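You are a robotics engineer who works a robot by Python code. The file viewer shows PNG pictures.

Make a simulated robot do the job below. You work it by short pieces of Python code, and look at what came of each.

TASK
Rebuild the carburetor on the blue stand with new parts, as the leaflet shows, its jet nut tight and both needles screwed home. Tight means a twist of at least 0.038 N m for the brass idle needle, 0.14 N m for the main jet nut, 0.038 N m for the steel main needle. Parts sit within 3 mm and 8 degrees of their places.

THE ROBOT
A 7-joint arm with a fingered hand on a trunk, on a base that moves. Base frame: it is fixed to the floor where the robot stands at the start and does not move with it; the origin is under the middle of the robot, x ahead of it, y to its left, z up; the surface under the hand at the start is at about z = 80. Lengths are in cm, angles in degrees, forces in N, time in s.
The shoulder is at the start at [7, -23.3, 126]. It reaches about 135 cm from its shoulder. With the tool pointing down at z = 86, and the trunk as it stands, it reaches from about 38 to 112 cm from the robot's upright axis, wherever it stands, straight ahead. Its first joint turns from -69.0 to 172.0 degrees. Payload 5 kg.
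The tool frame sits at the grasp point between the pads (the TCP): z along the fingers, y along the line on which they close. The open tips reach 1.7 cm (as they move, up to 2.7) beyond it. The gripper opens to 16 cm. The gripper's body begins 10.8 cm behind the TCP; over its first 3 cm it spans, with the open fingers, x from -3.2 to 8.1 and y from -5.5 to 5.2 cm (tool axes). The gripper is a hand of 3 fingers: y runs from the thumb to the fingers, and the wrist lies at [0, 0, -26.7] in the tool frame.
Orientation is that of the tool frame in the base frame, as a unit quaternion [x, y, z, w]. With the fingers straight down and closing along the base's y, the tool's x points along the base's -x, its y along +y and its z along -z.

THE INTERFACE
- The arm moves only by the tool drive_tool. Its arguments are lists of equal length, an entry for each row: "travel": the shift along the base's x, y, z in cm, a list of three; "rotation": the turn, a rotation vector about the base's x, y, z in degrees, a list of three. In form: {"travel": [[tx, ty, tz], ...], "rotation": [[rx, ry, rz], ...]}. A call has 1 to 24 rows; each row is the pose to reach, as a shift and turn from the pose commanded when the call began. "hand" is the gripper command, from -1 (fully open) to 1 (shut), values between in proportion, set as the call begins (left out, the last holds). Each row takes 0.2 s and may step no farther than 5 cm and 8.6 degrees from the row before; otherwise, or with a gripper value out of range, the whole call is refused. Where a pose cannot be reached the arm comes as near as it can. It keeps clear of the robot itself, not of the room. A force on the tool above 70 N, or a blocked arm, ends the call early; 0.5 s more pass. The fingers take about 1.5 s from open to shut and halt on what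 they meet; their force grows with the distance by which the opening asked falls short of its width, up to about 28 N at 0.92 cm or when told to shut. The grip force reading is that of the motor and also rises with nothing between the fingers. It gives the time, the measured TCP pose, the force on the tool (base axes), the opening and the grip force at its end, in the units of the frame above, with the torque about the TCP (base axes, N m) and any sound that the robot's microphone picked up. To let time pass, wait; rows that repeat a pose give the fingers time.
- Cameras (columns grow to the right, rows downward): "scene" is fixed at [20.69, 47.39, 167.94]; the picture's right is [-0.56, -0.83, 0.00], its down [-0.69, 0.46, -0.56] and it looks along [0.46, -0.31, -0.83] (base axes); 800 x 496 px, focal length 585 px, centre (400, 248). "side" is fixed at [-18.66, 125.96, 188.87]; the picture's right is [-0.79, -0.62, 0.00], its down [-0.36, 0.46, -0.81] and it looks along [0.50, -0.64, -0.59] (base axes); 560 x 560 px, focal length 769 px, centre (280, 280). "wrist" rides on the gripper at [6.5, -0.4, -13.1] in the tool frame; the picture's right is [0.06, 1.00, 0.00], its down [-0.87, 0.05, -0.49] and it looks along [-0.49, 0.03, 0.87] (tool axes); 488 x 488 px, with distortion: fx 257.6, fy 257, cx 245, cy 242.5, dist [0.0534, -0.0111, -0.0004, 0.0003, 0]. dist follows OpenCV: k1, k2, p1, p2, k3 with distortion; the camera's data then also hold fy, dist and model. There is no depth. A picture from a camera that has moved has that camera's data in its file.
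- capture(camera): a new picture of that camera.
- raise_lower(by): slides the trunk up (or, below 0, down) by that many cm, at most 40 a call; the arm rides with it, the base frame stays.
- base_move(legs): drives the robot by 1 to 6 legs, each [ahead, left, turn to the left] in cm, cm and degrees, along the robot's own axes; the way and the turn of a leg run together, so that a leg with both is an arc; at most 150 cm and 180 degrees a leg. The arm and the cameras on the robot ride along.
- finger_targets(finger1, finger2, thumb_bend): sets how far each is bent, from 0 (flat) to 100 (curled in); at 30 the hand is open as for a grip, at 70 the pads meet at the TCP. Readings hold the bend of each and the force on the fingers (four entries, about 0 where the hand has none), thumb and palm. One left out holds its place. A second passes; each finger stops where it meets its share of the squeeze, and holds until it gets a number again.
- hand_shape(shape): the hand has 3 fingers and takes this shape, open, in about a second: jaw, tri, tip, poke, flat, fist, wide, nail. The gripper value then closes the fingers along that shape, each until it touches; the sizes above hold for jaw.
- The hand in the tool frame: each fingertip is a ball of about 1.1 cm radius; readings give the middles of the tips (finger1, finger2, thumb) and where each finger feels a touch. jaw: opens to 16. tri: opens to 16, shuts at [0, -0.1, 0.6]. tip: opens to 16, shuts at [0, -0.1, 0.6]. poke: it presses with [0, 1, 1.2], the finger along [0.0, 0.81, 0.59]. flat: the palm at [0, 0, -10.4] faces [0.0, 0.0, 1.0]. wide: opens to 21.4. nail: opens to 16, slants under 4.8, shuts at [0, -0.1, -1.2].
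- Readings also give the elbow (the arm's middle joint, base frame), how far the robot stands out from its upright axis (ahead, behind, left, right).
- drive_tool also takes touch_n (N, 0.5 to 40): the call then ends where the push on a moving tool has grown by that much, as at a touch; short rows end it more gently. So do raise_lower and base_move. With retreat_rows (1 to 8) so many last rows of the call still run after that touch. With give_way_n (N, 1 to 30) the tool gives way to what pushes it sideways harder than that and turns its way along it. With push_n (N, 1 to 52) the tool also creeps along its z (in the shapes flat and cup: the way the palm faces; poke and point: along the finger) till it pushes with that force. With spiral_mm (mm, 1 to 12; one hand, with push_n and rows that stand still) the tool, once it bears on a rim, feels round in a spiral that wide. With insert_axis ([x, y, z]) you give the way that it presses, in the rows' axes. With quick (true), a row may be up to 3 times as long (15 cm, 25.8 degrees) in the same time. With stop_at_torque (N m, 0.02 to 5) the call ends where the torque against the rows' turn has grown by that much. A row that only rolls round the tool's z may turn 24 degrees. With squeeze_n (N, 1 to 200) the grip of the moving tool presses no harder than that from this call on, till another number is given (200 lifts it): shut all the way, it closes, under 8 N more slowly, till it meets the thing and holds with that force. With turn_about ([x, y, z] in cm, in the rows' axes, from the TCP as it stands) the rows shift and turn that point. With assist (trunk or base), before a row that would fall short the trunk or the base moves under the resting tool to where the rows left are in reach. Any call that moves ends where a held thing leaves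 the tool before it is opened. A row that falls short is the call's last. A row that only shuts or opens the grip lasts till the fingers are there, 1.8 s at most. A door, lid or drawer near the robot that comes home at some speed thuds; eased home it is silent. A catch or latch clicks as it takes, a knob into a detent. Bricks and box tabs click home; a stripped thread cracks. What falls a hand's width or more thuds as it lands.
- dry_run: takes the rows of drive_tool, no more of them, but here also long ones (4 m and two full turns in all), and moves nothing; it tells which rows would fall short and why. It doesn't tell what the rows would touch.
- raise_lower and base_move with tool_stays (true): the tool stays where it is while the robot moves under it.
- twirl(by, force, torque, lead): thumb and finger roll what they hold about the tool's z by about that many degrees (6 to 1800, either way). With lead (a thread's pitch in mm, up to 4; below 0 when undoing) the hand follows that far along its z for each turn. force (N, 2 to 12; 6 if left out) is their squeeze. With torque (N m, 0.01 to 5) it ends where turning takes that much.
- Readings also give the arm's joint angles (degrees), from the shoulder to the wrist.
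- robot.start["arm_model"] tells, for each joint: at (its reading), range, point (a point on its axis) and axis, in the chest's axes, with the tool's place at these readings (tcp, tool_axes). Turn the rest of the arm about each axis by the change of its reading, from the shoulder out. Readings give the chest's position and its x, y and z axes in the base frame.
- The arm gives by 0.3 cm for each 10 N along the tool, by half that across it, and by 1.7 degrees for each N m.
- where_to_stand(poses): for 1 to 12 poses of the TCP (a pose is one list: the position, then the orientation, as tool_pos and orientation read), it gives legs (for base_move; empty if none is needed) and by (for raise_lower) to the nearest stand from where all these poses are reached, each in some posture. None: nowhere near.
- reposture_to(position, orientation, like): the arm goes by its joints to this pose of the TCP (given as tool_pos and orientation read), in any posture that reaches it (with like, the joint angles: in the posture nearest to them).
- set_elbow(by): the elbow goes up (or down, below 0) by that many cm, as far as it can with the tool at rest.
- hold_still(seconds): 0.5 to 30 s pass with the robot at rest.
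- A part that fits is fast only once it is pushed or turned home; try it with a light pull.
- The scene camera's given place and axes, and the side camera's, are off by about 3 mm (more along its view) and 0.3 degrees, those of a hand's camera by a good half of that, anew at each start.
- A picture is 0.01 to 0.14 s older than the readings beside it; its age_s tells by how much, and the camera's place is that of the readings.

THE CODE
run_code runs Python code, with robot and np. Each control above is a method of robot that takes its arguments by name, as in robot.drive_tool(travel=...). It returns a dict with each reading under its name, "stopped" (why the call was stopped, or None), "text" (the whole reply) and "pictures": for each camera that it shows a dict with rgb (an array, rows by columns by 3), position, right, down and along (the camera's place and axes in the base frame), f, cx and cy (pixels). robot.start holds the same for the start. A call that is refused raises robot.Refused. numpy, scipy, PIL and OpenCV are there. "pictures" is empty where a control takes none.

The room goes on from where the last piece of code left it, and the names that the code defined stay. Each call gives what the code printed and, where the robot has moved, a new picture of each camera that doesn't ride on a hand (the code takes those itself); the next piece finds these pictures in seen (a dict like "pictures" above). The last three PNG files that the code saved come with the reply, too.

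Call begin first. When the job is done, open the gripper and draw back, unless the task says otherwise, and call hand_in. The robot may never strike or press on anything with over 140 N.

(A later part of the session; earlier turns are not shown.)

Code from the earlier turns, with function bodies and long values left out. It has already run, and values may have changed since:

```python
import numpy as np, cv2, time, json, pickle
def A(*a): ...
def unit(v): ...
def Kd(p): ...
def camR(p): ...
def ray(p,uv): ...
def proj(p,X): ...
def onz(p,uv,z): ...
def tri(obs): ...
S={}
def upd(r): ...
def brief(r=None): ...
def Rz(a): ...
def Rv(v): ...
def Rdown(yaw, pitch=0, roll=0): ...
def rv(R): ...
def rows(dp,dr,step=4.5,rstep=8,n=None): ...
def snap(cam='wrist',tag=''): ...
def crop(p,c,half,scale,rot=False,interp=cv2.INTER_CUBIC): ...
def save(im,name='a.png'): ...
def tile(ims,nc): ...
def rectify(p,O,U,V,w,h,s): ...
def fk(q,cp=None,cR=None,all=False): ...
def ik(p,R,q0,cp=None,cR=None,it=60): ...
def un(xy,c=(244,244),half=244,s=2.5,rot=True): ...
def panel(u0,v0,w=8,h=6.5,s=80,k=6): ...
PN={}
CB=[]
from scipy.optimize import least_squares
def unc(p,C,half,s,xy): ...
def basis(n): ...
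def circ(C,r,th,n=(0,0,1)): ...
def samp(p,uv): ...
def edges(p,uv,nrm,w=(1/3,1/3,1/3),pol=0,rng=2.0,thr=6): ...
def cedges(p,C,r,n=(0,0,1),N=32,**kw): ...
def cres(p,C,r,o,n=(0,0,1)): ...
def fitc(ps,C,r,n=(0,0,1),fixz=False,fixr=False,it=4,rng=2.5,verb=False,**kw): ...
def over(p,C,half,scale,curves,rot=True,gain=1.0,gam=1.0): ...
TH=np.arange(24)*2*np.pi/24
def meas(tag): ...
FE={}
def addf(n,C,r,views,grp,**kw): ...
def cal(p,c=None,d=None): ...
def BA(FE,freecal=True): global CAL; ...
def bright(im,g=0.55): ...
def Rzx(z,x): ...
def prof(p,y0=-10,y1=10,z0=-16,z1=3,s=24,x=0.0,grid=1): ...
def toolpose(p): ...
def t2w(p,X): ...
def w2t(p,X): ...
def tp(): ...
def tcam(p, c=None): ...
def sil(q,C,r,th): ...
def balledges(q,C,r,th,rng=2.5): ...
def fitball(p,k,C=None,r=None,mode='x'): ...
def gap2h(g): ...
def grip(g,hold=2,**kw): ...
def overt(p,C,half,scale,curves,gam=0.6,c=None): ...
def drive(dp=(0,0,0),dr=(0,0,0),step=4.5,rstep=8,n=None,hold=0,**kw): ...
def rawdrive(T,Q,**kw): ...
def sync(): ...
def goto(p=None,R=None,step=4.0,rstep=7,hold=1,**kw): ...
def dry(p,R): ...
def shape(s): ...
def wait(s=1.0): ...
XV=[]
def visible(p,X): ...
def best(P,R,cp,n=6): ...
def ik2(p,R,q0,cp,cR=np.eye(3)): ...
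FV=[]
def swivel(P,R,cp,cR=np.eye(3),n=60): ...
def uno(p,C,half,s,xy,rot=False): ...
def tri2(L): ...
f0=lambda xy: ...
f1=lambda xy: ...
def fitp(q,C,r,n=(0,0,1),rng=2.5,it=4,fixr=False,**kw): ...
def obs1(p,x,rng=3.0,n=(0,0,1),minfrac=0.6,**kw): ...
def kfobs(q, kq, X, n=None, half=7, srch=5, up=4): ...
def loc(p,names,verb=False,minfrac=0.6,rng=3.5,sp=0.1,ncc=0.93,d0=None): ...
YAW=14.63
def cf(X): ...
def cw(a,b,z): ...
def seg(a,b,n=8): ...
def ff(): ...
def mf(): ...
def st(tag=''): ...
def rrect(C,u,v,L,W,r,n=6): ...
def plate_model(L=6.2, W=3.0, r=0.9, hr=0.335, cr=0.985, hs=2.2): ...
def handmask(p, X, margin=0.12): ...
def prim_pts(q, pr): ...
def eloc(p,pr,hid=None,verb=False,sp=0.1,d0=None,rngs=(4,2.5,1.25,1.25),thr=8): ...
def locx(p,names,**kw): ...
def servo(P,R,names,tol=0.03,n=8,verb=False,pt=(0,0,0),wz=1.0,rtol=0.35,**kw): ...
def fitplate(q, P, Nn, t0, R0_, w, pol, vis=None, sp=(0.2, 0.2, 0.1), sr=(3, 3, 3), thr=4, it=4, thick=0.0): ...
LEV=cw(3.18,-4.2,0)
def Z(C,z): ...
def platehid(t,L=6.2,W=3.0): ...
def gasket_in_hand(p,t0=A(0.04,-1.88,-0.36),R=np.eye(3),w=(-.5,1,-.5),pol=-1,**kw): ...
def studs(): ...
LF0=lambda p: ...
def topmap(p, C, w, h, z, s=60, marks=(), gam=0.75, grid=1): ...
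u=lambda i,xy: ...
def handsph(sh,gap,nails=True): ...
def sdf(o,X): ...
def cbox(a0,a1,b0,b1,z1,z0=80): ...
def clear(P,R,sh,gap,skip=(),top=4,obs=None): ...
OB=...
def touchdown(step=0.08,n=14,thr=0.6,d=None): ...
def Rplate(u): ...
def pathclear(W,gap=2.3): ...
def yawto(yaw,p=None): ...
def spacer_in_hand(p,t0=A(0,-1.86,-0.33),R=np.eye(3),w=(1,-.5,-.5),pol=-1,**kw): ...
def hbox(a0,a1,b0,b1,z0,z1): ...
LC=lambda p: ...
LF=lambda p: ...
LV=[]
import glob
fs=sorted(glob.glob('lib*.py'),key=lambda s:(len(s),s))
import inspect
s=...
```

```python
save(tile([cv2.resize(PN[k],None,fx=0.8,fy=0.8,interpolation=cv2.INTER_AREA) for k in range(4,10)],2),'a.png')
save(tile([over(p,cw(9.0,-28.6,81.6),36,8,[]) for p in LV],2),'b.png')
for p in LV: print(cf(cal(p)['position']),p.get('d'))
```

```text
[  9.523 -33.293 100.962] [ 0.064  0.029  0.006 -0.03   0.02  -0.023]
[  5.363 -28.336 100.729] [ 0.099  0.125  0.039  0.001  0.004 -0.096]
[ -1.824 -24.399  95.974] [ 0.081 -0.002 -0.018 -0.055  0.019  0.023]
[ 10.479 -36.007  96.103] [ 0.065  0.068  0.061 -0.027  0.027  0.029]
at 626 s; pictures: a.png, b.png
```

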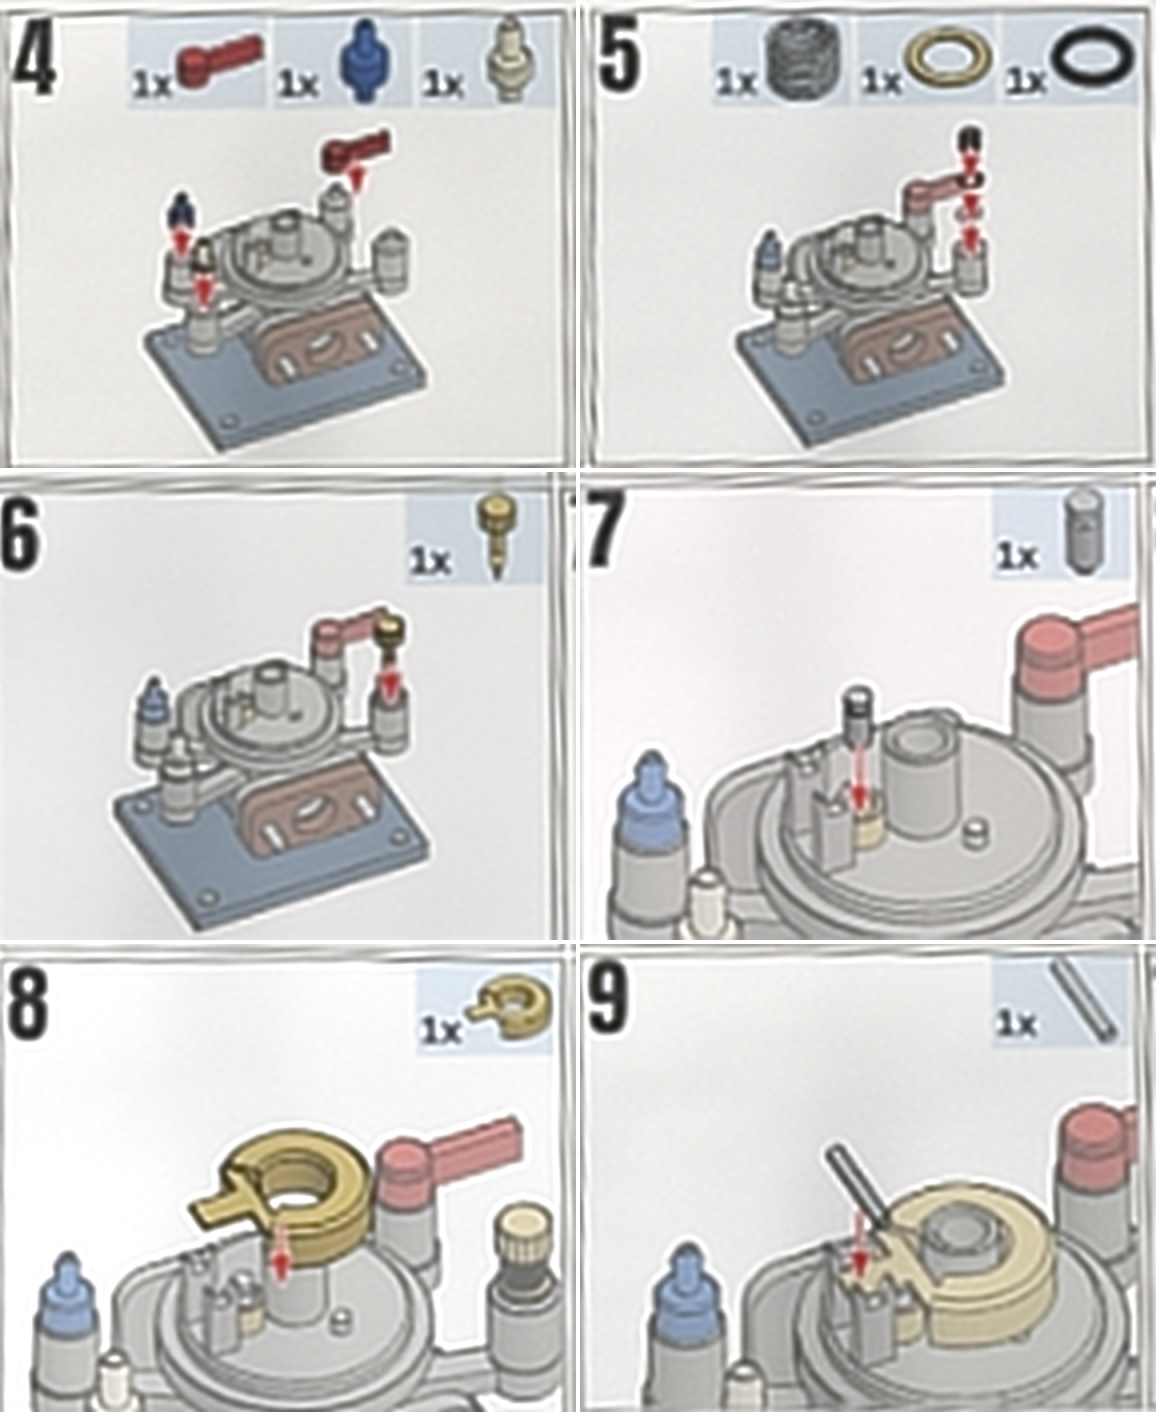

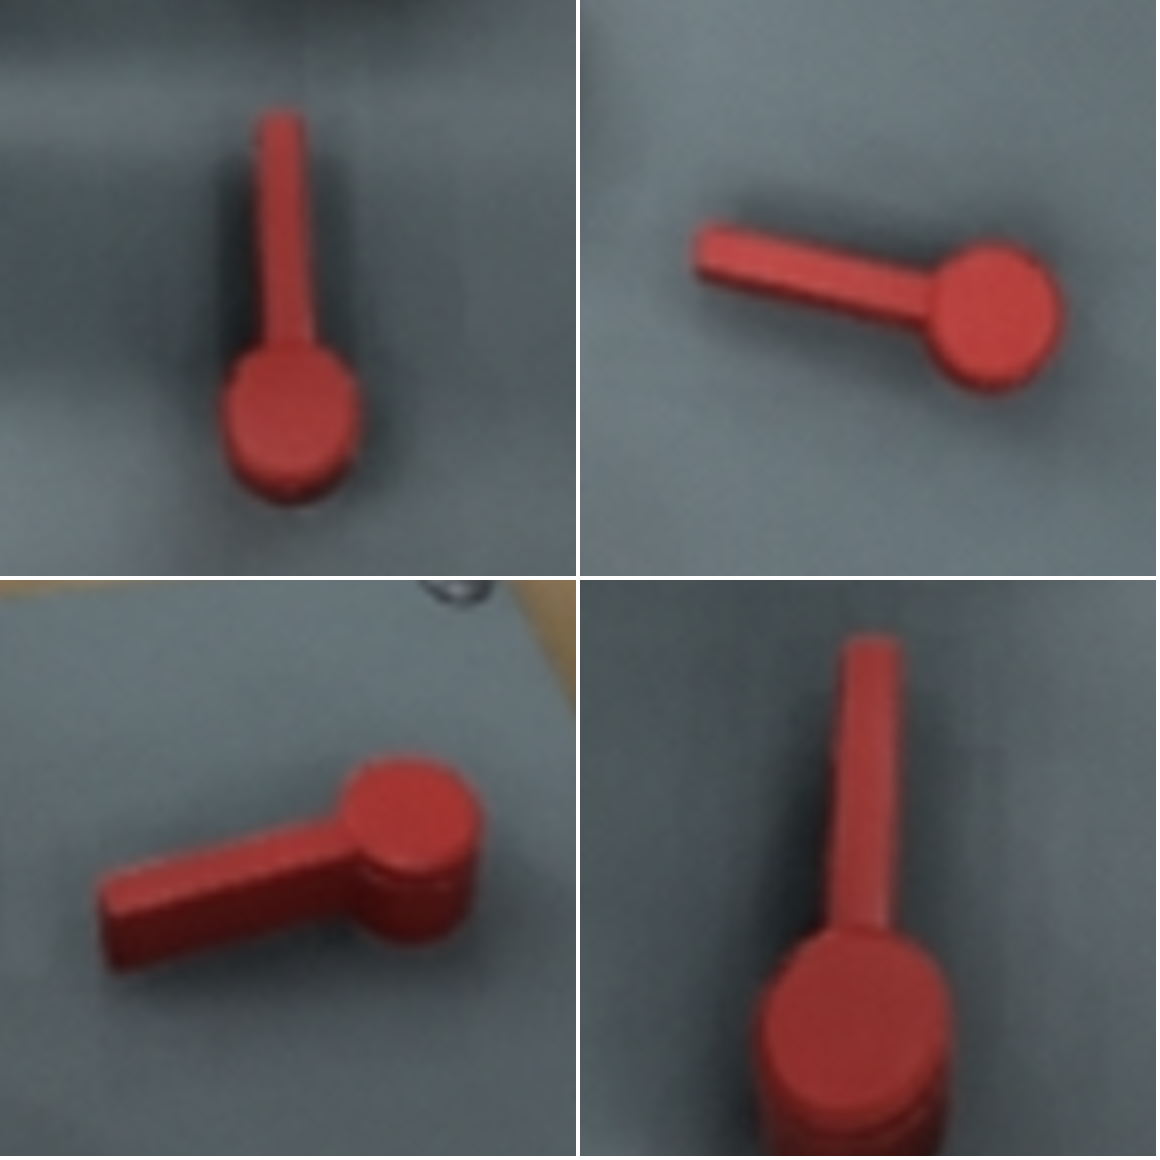

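```python
src='''
def ringp(r,z,n=48,c=(0,0)):
    t=np.arange(n)*2*np.pi/n; return np.c_[c[0]+r*np.cos(t),c[1]+r*np.sin(t),np.full(n,float(z))]
def cylp(r,z0,z1,r1=None,n=48,c=(0,0)): return np.r_[ringp(r,z0,n,c),ringp(r if r1 is None else r1,z1,n,c)]
def boxp(x0,x1,y0,y1,z0,z1): return np.array([[x,y,z] for x in(x0,x1) for y in(y0,y1) for z in(z0,z1)],float)
def silsamp(q,pieces,ds=1.5,m=1.0):
    U=[proj(q,P) for P in pieces]; H=[cv2.convexHull(u.astype(np.float32),returnPoints=False)[:,0] for u in U]; off=np.cumsum([0]+[len(P) for P in pieces]); out=[]
    for k,(u,h) in enumerate(zip(U,H)):
        h2=np.roll(h,-1); L=np.linalg.norm(u[h2]-u[h],axis=1); cs=np.r_[0,np.cumsum(L)]; c=u[h].mean(0)
        for s in np.arange(ds/2,cs[-1],ds):
            i=np.searchsorted(cs,s)-1; t=(s-cs[i])/L[i]; a,b=u[h[i]],u[h2[i]]; x=a+(b-a)*t; n=unit([b[1]-a[1],a[0]-b[0]]); n*=np.sign(n@(x-c))
            if any(cv2.pointPolygonTest(U[j][H[j]].astype(np.float32),tuple(map(float,x+n*m*0.6)),True)>-m*0.5 for j in range(len(U)) if j!=k): continue
            out.append((off[k]+h[i],off[k]+h2[i],t,n[0],n[1]))
    o=np.array(out); return o[:,0].astype(int),o[:,1].astype(int),o[:,2:3],o[:,3:5]
def silfit(qs,model,x0,sg,w=None,pol=0,vis=None,rngs=(4,2.5,1.25,1.25),thr=6,ds=1.5,verb=False):
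    # qs: calibrated cameras; model(x): list of convex point sets; sg: prior sd of each parameter (0: fixed)
    x0=A(x0); x=x0.copy(); sg=A(sg); fr=np.where(sg>0)[0]
    for rg in rngs:
        ob=[]; pcs=model(x); V=np.concatenate(pcs)
        for k,q in enumerate(qs):
            i,j,t,n=silsamp(q,pcs,ds); X=V[i]*(1-t)+V[j]*t; e,ok,b=edges(q,proj(q,X),n,w=w,pol=pol,rng=rg,thr=thr)
            if vis is not None: ok&=vis(k,X)
            ob.append((i[ok],j[ok],t[ok],n[ok],e[ok]))
        sc_=0.6 if rg>2 else 0.25
        def res(z):
            V=np.concatenate(model(z)); return np.concatenate([((proj(q,V[i]*(1-t)+V[j]*t)-e)*n).sum(1) for q,(i,j,t,n,e) in zip(qs,ob) if len(i)]+[np.zeros(0)])
        def f(y):
            z=x.copy(); z[fr]=x0[fr]+y*sg[fr]; r=res(z)/sc_; return np.r_[np.sign(r)*np.sqrt(np.log1p(r*r)),y]
        s=least_squares(f,(x-x0)[fr]/sg[fr]); x[fr]=x0[fr]+s.x*sg[fr]
    r=res(x); sd=np.zeros(len(x)); sd[fr]=np.sqrt(np.diag(np.linalg.inv(s.jac.T@s.jac)))*sg[fr]; V=np.concatenate(model(x))
    inf=dict(n=len(r),inl=int((abs(r)<0.4).sum()),med=np.median(abs(r)) if len(r) else 9,sd=sd,X=[V[i]*(1-t)+V[j]*t for i,j,t,n,e in ob])
    if verb: print('silfit',x,'\\n  sd',sd,'n',inf['n'],'inl',inf['inl'],'med %.2f'%inf['med'])
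    return x,inf
def silpts(q,pcs,ds=1.5):
    V=np.concatenate(pcs); i,j,t,n=silsamp(q,pcs,ds); return V[i]*(1-t)+V[j]*t
def posed(pcs,t,R): return [P@R.T+A(t) for P in pcs]
def leverp(r,h,L,w,za,zb): return [cylp(r,0,h),boxp(0,L,-w/2,w/2,za,zb)]
'''
open('lib13.py','w').write(src); exec(src)
H=cw(9.07,-29.79,80.9); d=cw(8.82,-26.99,0)-cw(9.07,-29.79,0); y0=np.degrees(np.arctan2(d[1],d[0]))
mL=lambda x: posed(leverp(*x[6:]),x[:3],Rz(x[5])@Rv([x[3],x[4],0]))
qs=[cal(p) for p in LV]
xl,inf=silfit(qs,mL,np.r_[H,0,0,y0,0.6,1.15,2.8,0.42,0.1,0.9],[.2,.2,.1,1,3,5,.1,.2,.2,.1,.1,.2],w=(0.7,-0.35,-0.35),pol=-1,verb=True)
print(cf(xl[:3]))
save(tile([over(p,cw(9.0,-28.6,81.6),36,8,[silpts(q,mL(xl))]) for p,q in zip(LV,qs)],2),'b.png')
```

```text
silfit [ 85.012   0.945  80.964   1.329   2.83  110.026   0.61    0.991   2.77    0.432   0.227   0.948] 
  sd [0.003 0.005 0.012 0.241 0.36  0.081 0.003 0.018 0.007 0.004 0.016 0.015] n 319 inl 270 med 0.14
[  9.072 -29.794  80.964]
at 626 s; pictures: b.png
```

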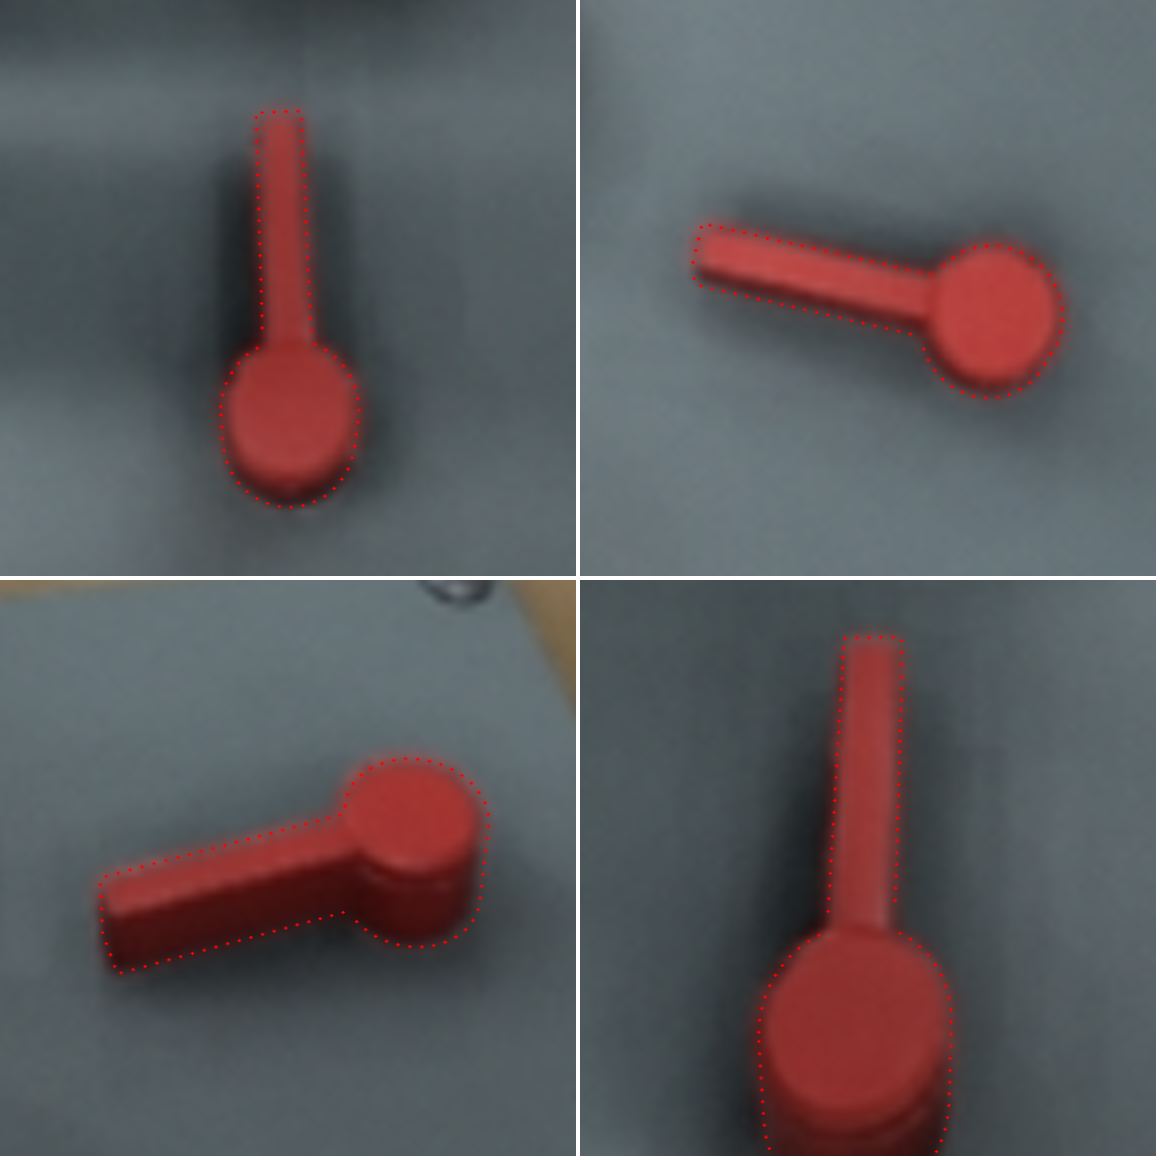

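```python
src='''
def sloc(p,pcs,w=None,pol=0,sp=0.1,rngs=(5,2.5,1.25,1.25),thr=6,verb=False,hid=None,d0=None):
    d=np.zeros(6) if d0 is None else A(d0); sg=A(sp,sp,sp*0.7,.06,.06,.06); V=np.concatenate(pcs)
    for rg in rngs:
        p['d']=d; q=cal(p); i,j,t,nr=silsamp(q,pcs); X=V[i]*(1-t)+V[j]*t
        e,ok,b=edges(q,proj(q,X),nr,w=w,pol=pol,rng=rg,thr=thr); Xt=w2t(p,X); ok&=~handmask(p,Xt)
        if hid is not None: ok&=~hid(p,Xt)
        if ok.sum()<10: print('sloc: few edges',ok.sum()); p['d']=np.zeros(6); return 0
        sc_=0.8 if rg>2 else 0.25
        def f(y):
            r=((proj(cal(p,None,y),X[ok])-e[ok])*nr[ok]).sum(1)/sc_
            return np.r_[np.sign(r)*np.sqrt(np.log1p(r*r))*0.6,y/sg]
        s=least_squares(f,d); d=s.x
    p['d']=d; r=((proj(cal(p),X[ok])-e[ok])*nr[ok]).sum(1); p['eX']=X[ok][abs(r)<0.4]
    if verb: print('sloc',d,'n',ok.sum(),'inl',(abs(r)<0.4).sum(),'med',np.median(abs(r)).round(2))
    return int((abs(r)<0.5).sum()//6)
RED=dict(w=(0.7,-0.35,-0.35),pol=-1)
'''
open('lib14.py','w').write(src); exec(src)
xl2,inf=silfit(qs,mL,np.r_[xl[:2],80.91,0,0,xl[5:]],[.2,.2,0,0,0,5,.1,.2,.2,.1,.1,.2],verb=True,**RED)
LEVP=leverp(*xl2[6:]); LEVW=mL(xl2)
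Rg=Rdown(xl2[5]-180); Pg=Z(xl2[:3],80.70)-Rg@A(-1.1,0,0)
print('pick',clear(Pg,Rg,'nail',2.4,skip=('tray2','bench','lever')))
Rd=Rdown(YAW+90); Pd=Z(LEV,86.73-0.2)-Rd@A(-1.1,0,0)
for g in(0.6,2.0): print('place',clear(Pd,Rd,'nail',g,skip=('nLEV',),top=6))
print(S['cp'],Pg)
shape('nail'); grip(2.4); yawto(xl2[5]-180,Z(Pg,92)); goto(Z(Pg,85)); st()
p=servo(Z(Pg,83.5),Rg,lambda p:sloc(p,LEVW,verb=True,**RED),tol=0.04)
save(over(p,Z(xl2[:3],81.5),120,4,[p['eX']],rot=False))
```

```text
silfit [ 85.018   1.     80.91    0.      0.    110.284   0.606   1.045   2.747   0.43    0.179   0.916] 
  sd [0.002 0.004 0.    0.    0.    0.092 0.003 0.01  0.007 0.005 0.009 0.009] n 327 inl 248 med 0.20
pick [(0.1, 'bar3', 2), (1.12, 'bowl', 2), (1.21, 'float', 0), (4.0, 'tab', 0)]
place [(0.0, 'pLEV', 1), (0.18, 'rim', 1), (0.41, 'nIDL', 1), (0.43, 'deck', 1), (0.74, 'pIDL', 1), (0.95, 'bflange', 1)]
place [(0.03, 'rim', 1), (0.33, 'deck', 1), (0.33, 'nIDL', 1), (0.55, 'pIDL', 1), (0.67, 'pLEV', 1), (1.52, 'flange', 1)]
[82.764  5.313 94.   ] [84.637  2.032 80.7  ]
 z 85.0 gap 2.4 gf 0.0 ff [0.1, 0.1, 0.1, 0.0, 0.2, 0.0] F [0.4, -0.2, 0.9] T [0.03, 0.01, -0.01] tips [[1.45, 2.18, -1.11], [-1.49, 2.27, -1.2], [0.0, -2.37, -1.36]]  
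sloc [-0.022  0.102  0.019  0.01   0.004  0.01 ] n 79 inl 69 med 0.09
sloc [ 0.033  0.074  0.043  0.004 -0.002  0.012] n 84 inl 75 med 0.09
servo end [0.01  0.029 0.017] [-0.122 -0.154  0.104] it 1 n 13
at 638 s; pictures: scene, side, a.png
```

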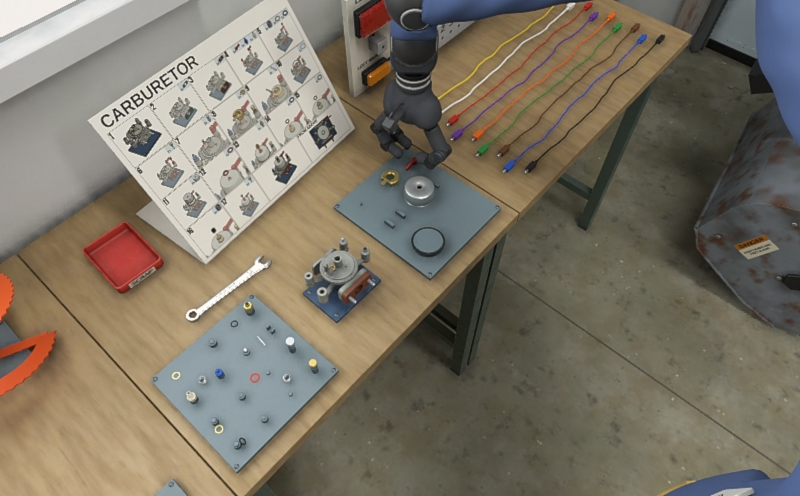

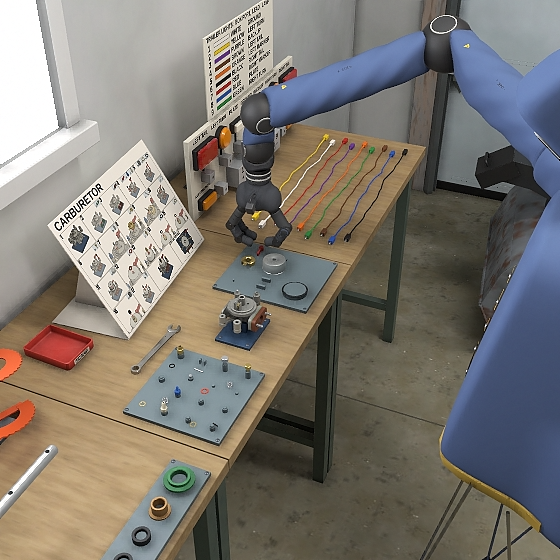

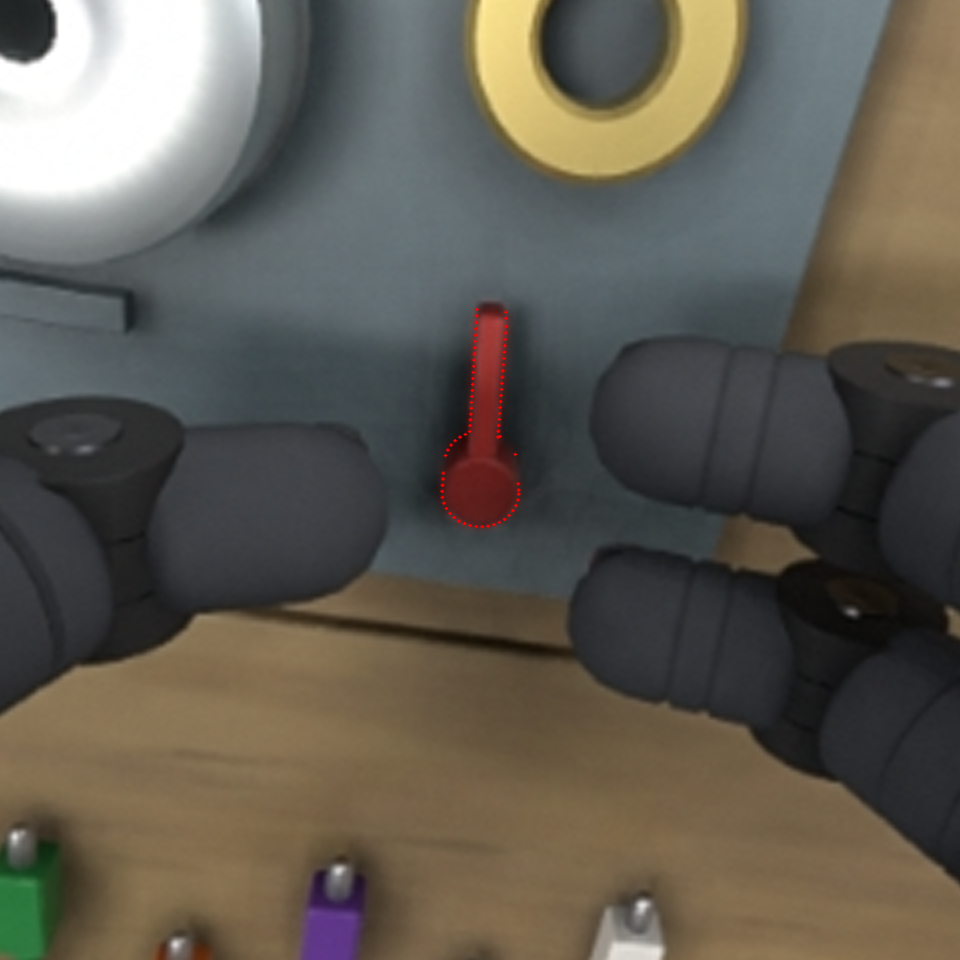

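```python
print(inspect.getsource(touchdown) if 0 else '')
grip(1.9); drive((0,0,-2.3),step=0.8,hold=1); st('low')
p=servo(Z(Pg,81.1),Rg,lambda p:sloc(p,LEVW,verb=True,**RED),tol=0.04)
r=touchdown(0.08,8,0.5); st('td')
p1=snap(); sloc(p1,LEVW,verb=True,**RED); print(toolpose(p1)[0],w2t(p1,xl2[:3]))
save(over(p1,Z(xl2[:3],81.5),90,5,[p1['eX']],rot=False,gam=0.7))
```

```text
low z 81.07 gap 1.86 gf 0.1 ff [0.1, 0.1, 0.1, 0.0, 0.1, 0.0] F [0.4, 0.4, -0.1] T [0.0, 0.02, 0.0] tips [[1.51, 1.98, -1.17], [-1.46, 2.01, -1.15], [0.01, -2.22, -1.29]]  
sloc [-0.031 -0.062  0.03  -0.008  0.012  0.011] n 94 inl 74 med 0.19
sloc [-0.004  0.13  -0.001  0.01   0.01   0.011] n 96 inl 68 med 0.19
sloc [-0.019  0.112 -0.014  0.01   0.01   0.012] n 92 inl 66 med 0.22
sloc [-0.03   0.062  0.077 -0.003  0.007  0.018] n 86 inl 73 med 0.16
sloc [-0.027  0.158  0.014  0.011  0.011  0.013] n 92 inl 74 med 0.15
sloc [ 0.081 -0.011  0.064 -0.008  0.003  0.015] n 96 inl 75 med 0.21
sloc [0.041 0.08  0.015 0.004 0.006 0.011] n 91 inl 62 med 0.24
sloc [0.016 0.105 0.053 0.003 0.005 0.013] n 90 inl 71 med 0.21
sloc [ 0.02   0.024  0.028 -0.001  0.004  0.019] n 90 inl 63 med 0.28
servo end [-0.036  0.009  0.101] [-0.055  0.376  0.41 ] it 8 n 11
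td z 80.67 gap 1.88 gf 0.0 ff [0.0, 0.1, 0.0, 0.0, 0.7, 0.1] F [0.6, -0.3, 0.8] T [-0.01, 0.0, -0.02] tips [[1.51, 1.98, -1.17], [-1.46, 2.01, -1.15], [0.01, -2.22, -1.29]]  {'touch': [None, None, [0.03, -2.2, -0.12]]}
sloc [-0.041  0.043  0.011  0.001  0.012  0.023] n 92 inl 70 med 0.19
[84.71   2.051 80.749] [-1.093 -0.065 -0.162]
at 647 s; pictures: scene, side, a.png
```

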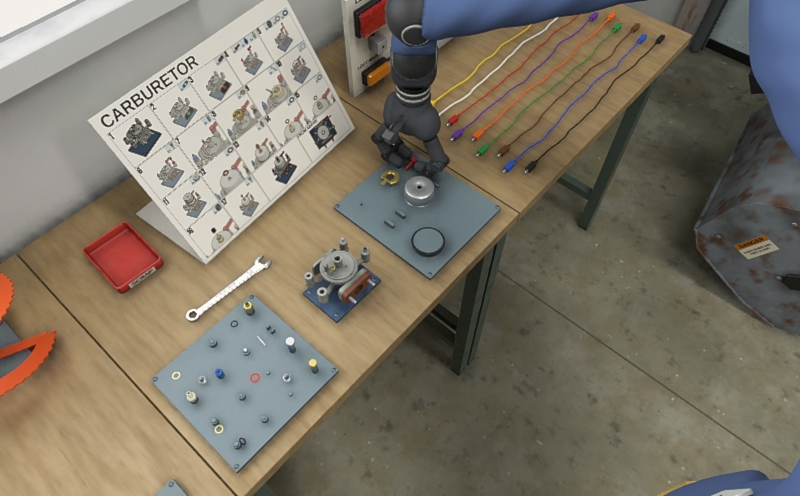

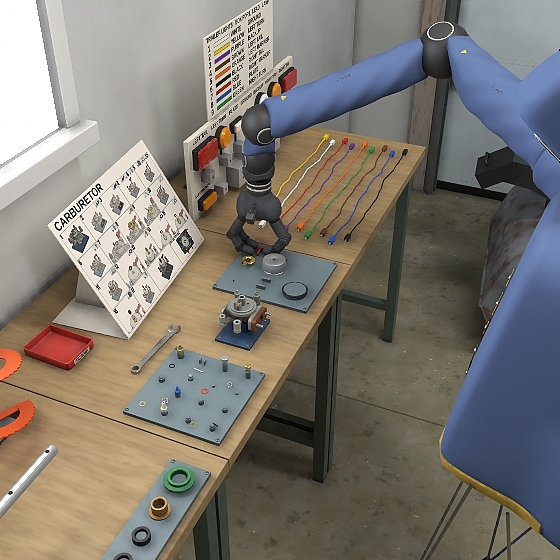

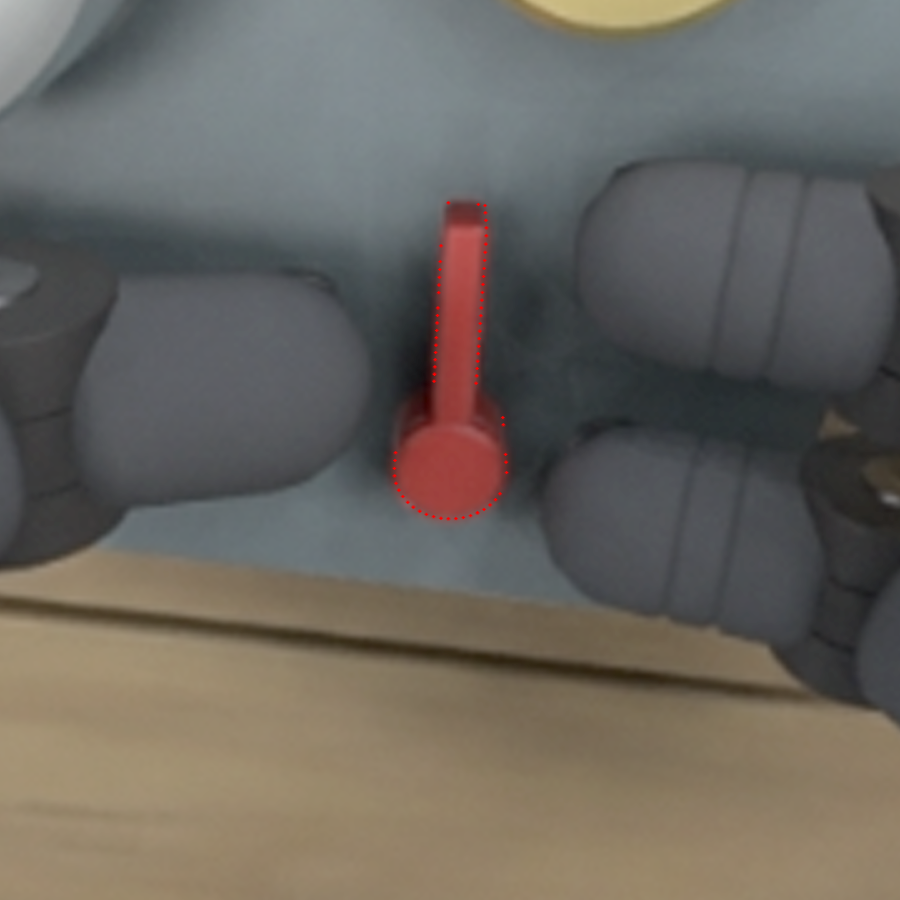

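```python
r=drive(hand=1.0,hold=6,squeeze_n=5,push_n=2); st('shut')
p2=snap()
mT=lambda x: posed(LEVP,x[:3],Rv(x[3:6])@R0T)
R0T=np.diag([1.,-1,-1])
def leverfit(p,x0=None,sg=(.2,.2,.08,4,4,6)):
    q=tcam(p); x0=A(-1.1,0,-0.18,0,0,0) if x0 is None else x0
    x,inf=silfit([q],mT,x0,sg,vis=lambda k,X:~handmask(p,X,0.02),verb=True,**RED); return x,inf
x2,i2=leverfit(p2)
drive((0,0,1.6),step=0.4,hold=2); st('up')
p3=snap(); x3,i3=leverfit(p3,x2)
save(tile([overt(p,A(0,0,-0.7),60,5,[i['X'][0]]) for p,i in((p2,i2),(p3,i3))],2))
```

```text
shut z 80.67 gap 0.34 gf 4.4 ff [1.3, 4.7, 0.1, 0.0, 4.7, 0.0] F [0.54, 0.08, 1.63] T [-0.02, -0.04, 0.01] tips [[1.44, 1.01, -1.18], [-1.48, 1.2, -1.22], [0.01, -1.52, -1.37]]  {'touch': [[1.5, -0.04, -1.06], [-1.38, 0.61, -0.69], [-0.29, -0.66, -0.95]]}
silfit [-1.203 -0.199 -0.168 -1.584 -5.732  1.612] 
  sd [0.026 0.012 0.03  0.757 1.255 0.195] n 56 inl 53 med 0.11
up z 82.28 gap 0.31 gf 4.4 ff [1.1, 2.5, 0.1, 0.0, 3.9, 0.0] F [-0.51, 0.16, -0.23] T [0.02, 0.02, 0.01] tips [[1.44, 1.01, -1.18], [-1.48, 1.2, -1.22], [0.01, -1.52, -1.37]]  {'touch': [[1.46, -0.03, -1.11], [-1.28, 0.3, -1.1], [-0.38, -0.6, -1.03]]}
silfit [-1.224 -0.197 -0.126 -0.279 -6.718  0.816] 
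  sd [0.021 0.009 0.027 0.426 1.116 0.229] n 62 inl 57 med 0.08
at 651 s; pictures: scene, side, a.png
```

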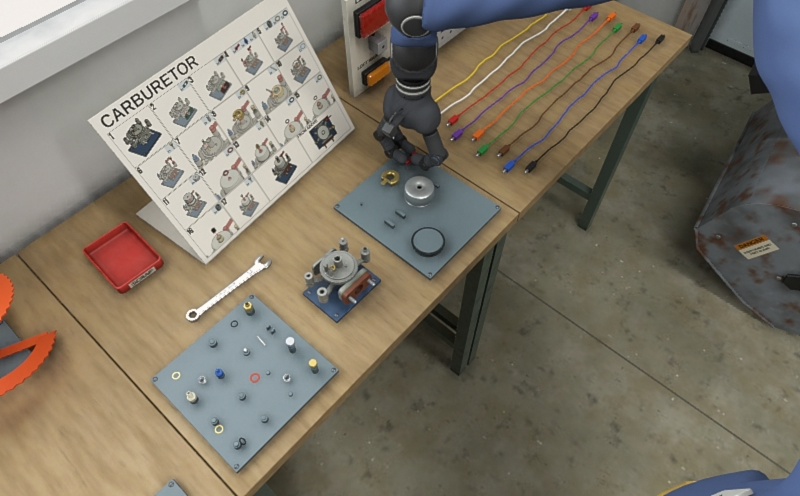

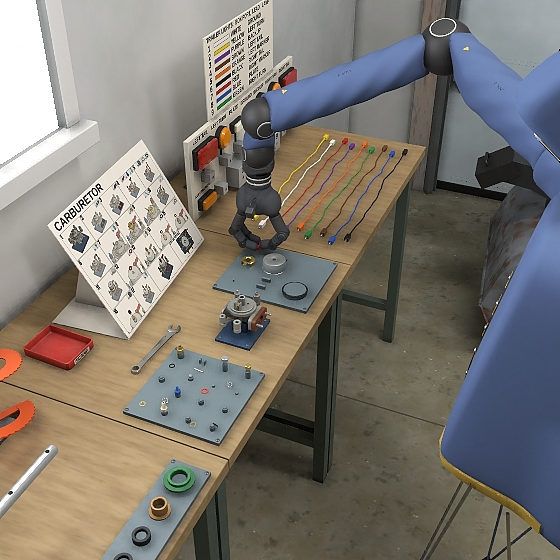

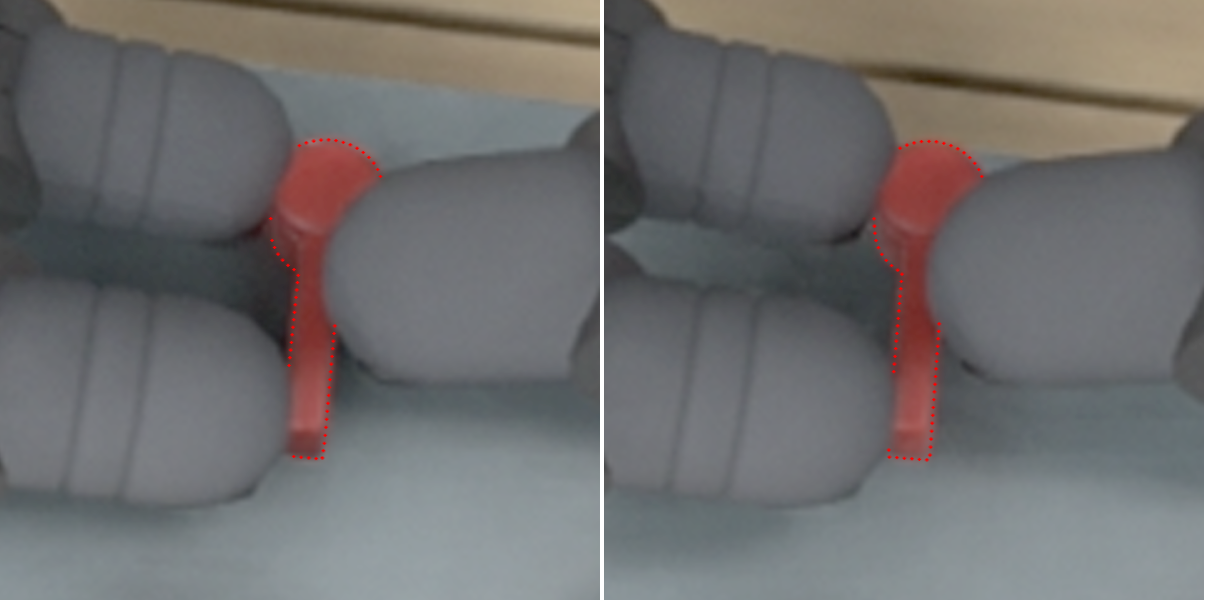

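```python
VV=list(LV)+[p1]
for it in range(3):
    qs=[cal(p) for p in VV]
    xl3,inf=silfit(qs,mL,xl if it==0 else xl3,[.2,.2,.1,1,5,5,.1,.2,.2,.1,.1,.2],verb=True,vis=lambda k,X:~handmask(VV[k],w2t(VV[k],X)),**RED)
    for p in VV: sloc(p,mL(xl3),d0=p['d'],rngs=(1.5,1.25),**RED)
save(tile([over(p,cw(9.0,-28.6,81.6),40,7,[silpts(q,mL(xl3)),posed([ringp(xl3[6],xl3[7],24)],xl3[:3],Rz(xl3[5])@Rv([xl3[3],xl3[4],0]))[0]],gam=0.7) for p,q in zip(VV,qs)][1:],2),'b.png')
```

```text
silfit [ 85.023   0.95   80.962   0.397   3.205 109.862   0.607   0.981   2.767   0.413   0.211   0.968] 
  sd [0.003 0.004 0.011 0.219 0.355 0.071 0.002 0.016 0.006 0.004 0.016 0.015] n 430 inl 352 med 0.18
silfit [ 85.032   0.952  80.969  -0.24    3.31  109.948   0.601   0.998   2.758   0.411   0.19    0.956] 
  sd [0.003 0.004 0.009 0.179 0.323 0.062 0.002 0.014 0.005 0.003 0.015 0.014] n 437 inl 388 med 0.12
silfit [ 85.033   0.954  80.973  -0.453   3.222 109.93    0.599   1.      2.754   0.41    0.174   0.945] 
  sd [0.003 0.004 0.009 0.174 0.315 0.062 0.002 0.013 0.005 0.003 0.014 0.013] n 437 inl 390 med 0.12
at 651 s; pictures: b.png
```

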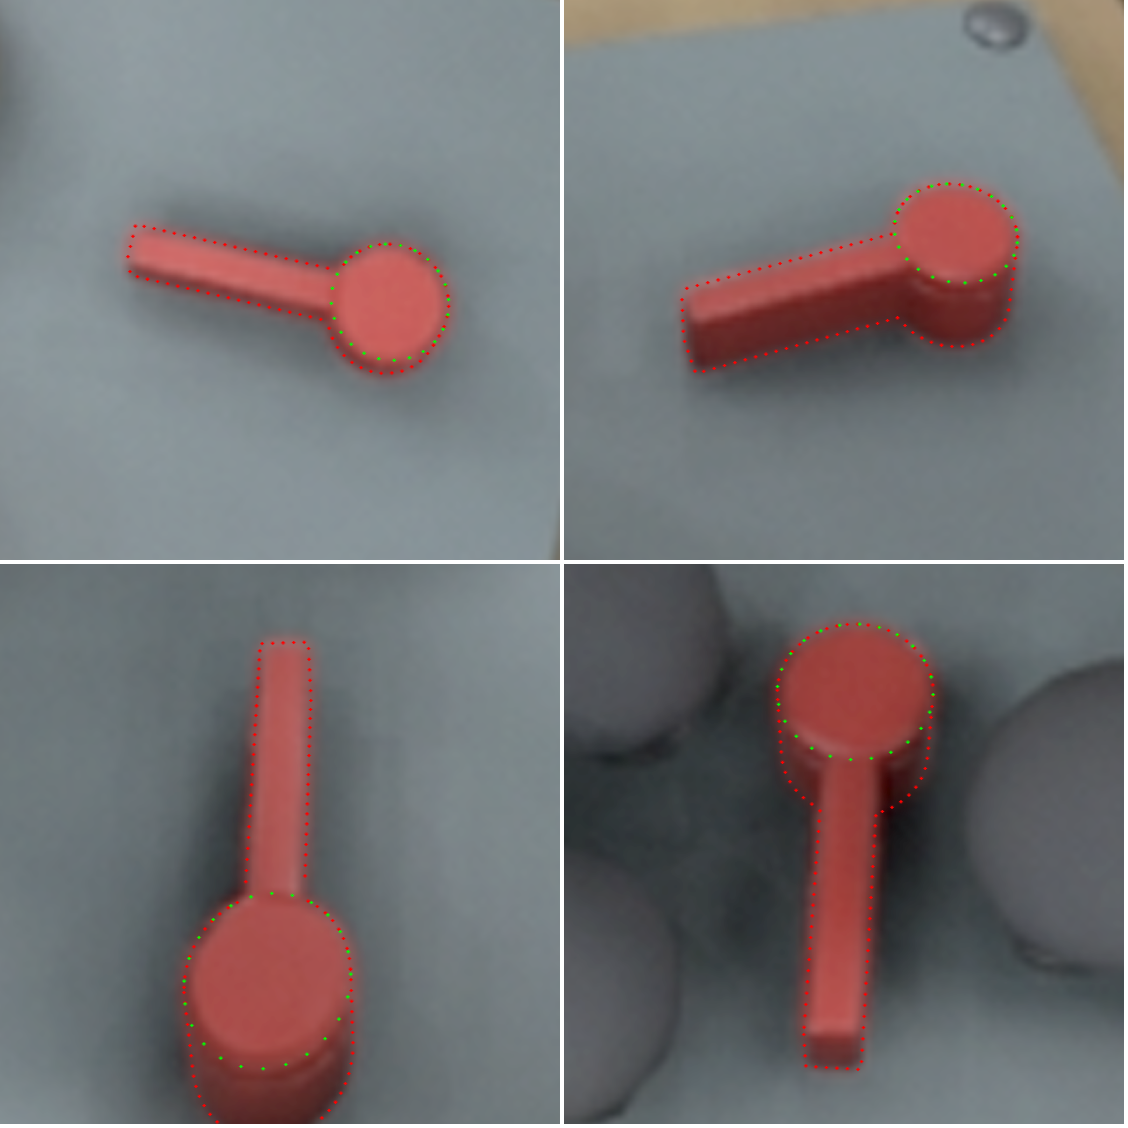

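```python
LEVP=leverp(0.6,1.0,2.755,0.41,0.16,0.95)
x2,i2=leverfit(p2,A(-1.15,-0.15,-0.21,0,-3.7,0),(.2,.2,.04,3,2,6))
x3,i3=leverfit(p3,A(-1.15,-0.15,-0.21,0,-3.7,0),(.2,.2,.06,3,3,6))
goto(Z(S['cp'],93)); yawto(YAW+90,Z(Pd,93)); st()
p4=snap(); x4,i4=leverfit(p4,A(-1.15,-0.15,-0.21,0,-3.7,0),(.2,.2,.06,3,3,6))
goto(Z(Pd,90)); p5=snap(); LC(p5); x5,i5=leverfit(p5,A(-1.15,-0.15,-0.21,0,-3.7,0),(.2,.2,.06,3,3,6))
print(p5['d'],p5['sd'],LEV)
save(over(p5,Z(LEV,87.5),130,4,[p5['eX'],circ(Z(LEV,87.5),0.24,TH),circ(Z(LEV,86.73),0.672,TH)],gam=0.8))
```

```text
silfit [-1.153 -0.21  -0.24  -0.256 -3.341  1.33 ] 
  sd [0.023 0.009 0.026 0.406 0.995 0.23 ] n 57 inl 53 med 0.14
silfit [-1.151 -0.209 -0.216  0.593 -3.502  0.796] 
  sd [0.023 0.008 0.027 0.391 0.957 0.202] n 61 inl 56 med 0.10
 z 93.01 gap 0.27 gf 5.2 ff [1.0, 2.9, 0.0, 0.1, 4.2, 0.1] F [-0.5, -0.4, 0.3] T [0.0, -0.01, -0.01] tips [[1.44, 1.01, -1.18], [-1.51, 1.09, -1.14], [0.01, -1.52, -1.37]]  {'touch': [[1.59, 0.03, -1.12], [-1.32, 0.3, -1.06], [-0.43, -0.52, -0.96]]}
silfit [-1.168 -0.267 -0.256  1.842 -4.051  2.204] 
  sd [0.025 0.01  0.028 0.49  1.049 0.265] n 56 inl 48 med 0.17
silfit [-1.148 -0.249 -0.275  0.419 -3.675  2.086] 
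  sd [0.028 0.011 0.029 0.511 1.148 0.261] n 50 inl 43 med 0.15
[-0.036 -0.114 -0.08  -0.018 -0.068  0.034] [0.016 0.02  0.022] [72.846 24.221  0.   ]
at 659 s; pictures: scene, side, a.png
```

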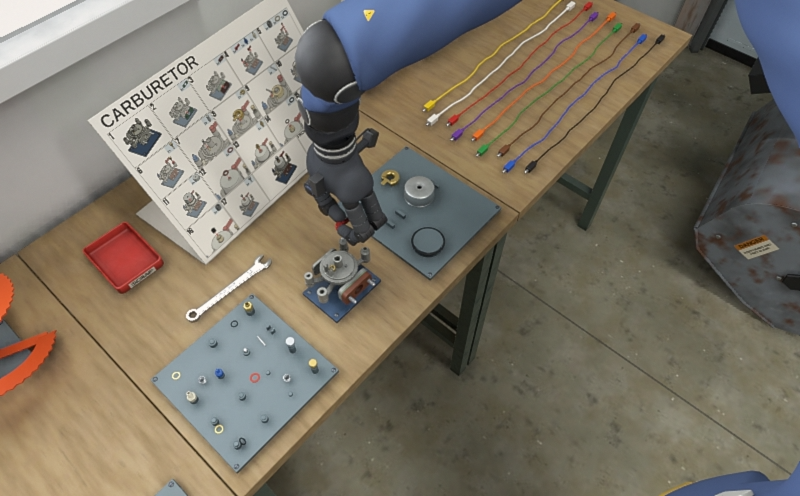

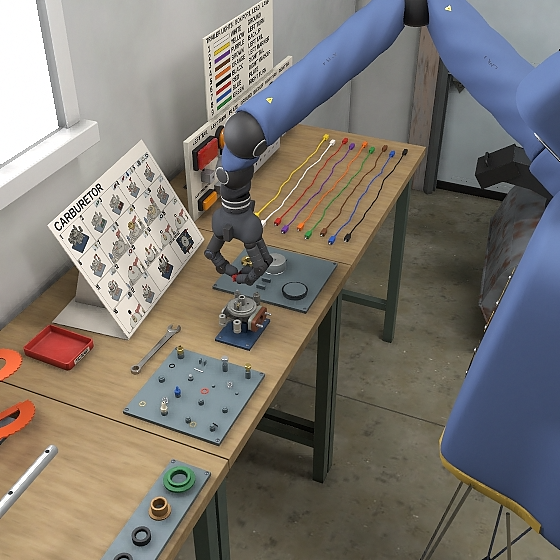

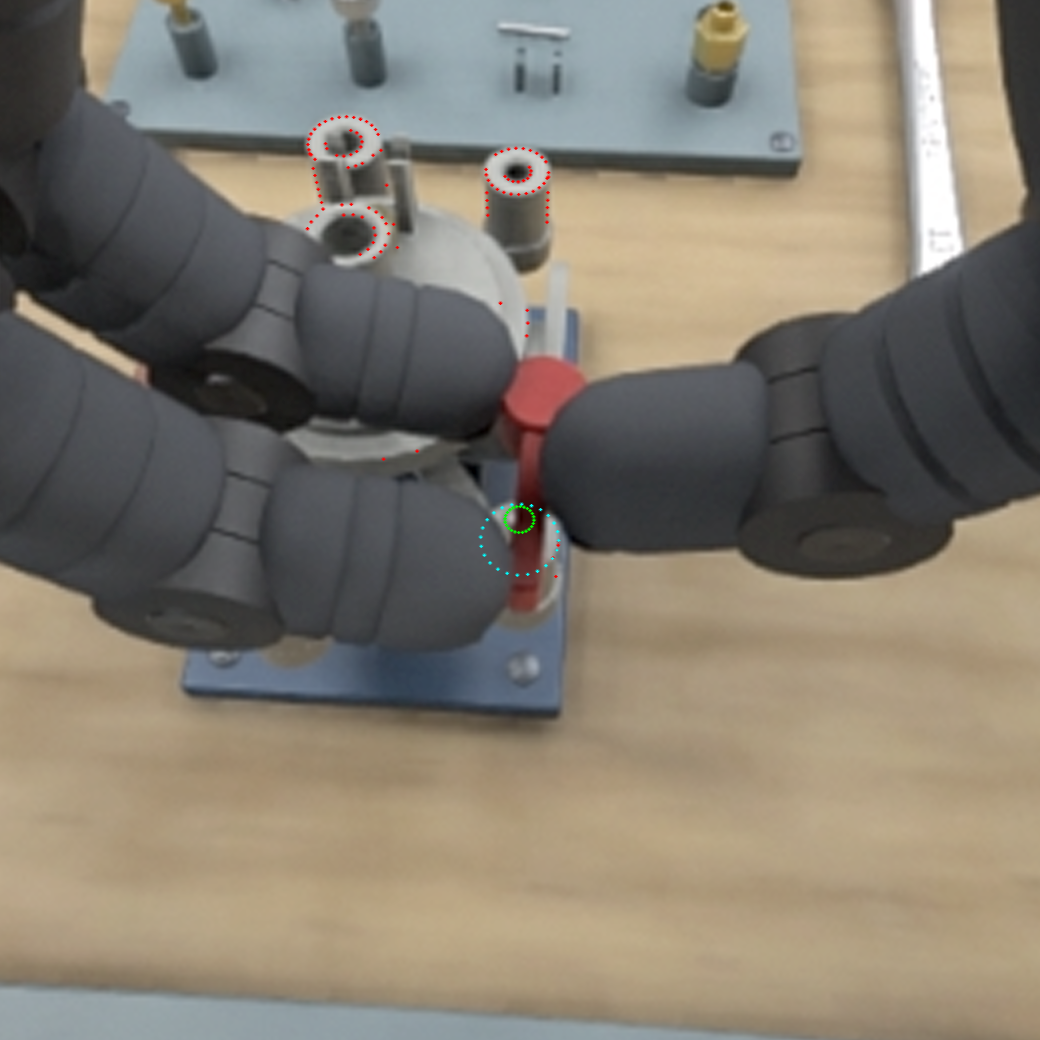

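```python
allv=list(CB)+list(XV)+list(FV)
ims=[]
for p in allv:
    q=cal(p); u=proj(q,Z(LEV,87.2)); D=np.linalg.norm(q['position']-Z(LEV,87.2))
    if 20<u.min() and u.max()<468 and not handmask(p,w2t(p,Z(LEV,87.2)))[0]:
        print(p['id'],cf(q['position']),D)
        h=1.2*257/D; ims.append(over(p,Z(LEV,87.1),h,140/h,[circ(Z(LEV,87.5),0.24,TH[::2]),circ(Z(LEV,86.73),0.672,TH),circ(Z(LEV,86.73),0.24,TH[::2])]))
save(tile(ims,4))
```

```text
22 [  0.098  -1.261 108.47 ] 21.69250050264328
23 [ -7.827  -0.874 105.631] 21.72322492875133
24 [ -3.759   4.012 106.964] 22.499491340953604
25 [ -3.468  -5.59  107.071] 20.99986295136751
26 [  0.999  -7.02  106.878] 19.998109908309203
27 [  5.521  -5.072 106.882] 19.839482636434226
113 [  3.518   0.489 108.916] 22.218620068119634
114 [  1.84   10.26  108.855] 26.073406743513576
115 [  1.202  -8.21  108.921] 22.176595959433524
116 [ 10.495 -12.646 111.006] 26.298072978547296
117 [  1.349  -7.158 122.873] 35.84263889026345
118 [ -2.612   9.473 108.984] 26.363866177526166
119 [  2.766  -2.223 107.976] 20.873813027475848
120 [ -5.893 -11.311 108.909] 24.5794981985967
121 [-11.311  -0.616 106.925] 24.736580411842645
122 [ -3.361  -1.706 124.96 ] 38.403630460840446
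124 [ -6.849   0.442 110.497] 25.78535526554608
125 [-15.952   0.382 104.021] 25.88327061409511
126 [-22.842   0.4    96.324] 27.95649366271219
127 [-22.363   0.39   96.046] 27.418647610187428
128 [-13.556   0.949  99.626] 21.47122869100007
129 [-18.733   0.591  92.201] 22.98111171924998
at 659 s; pictures: a.png
```

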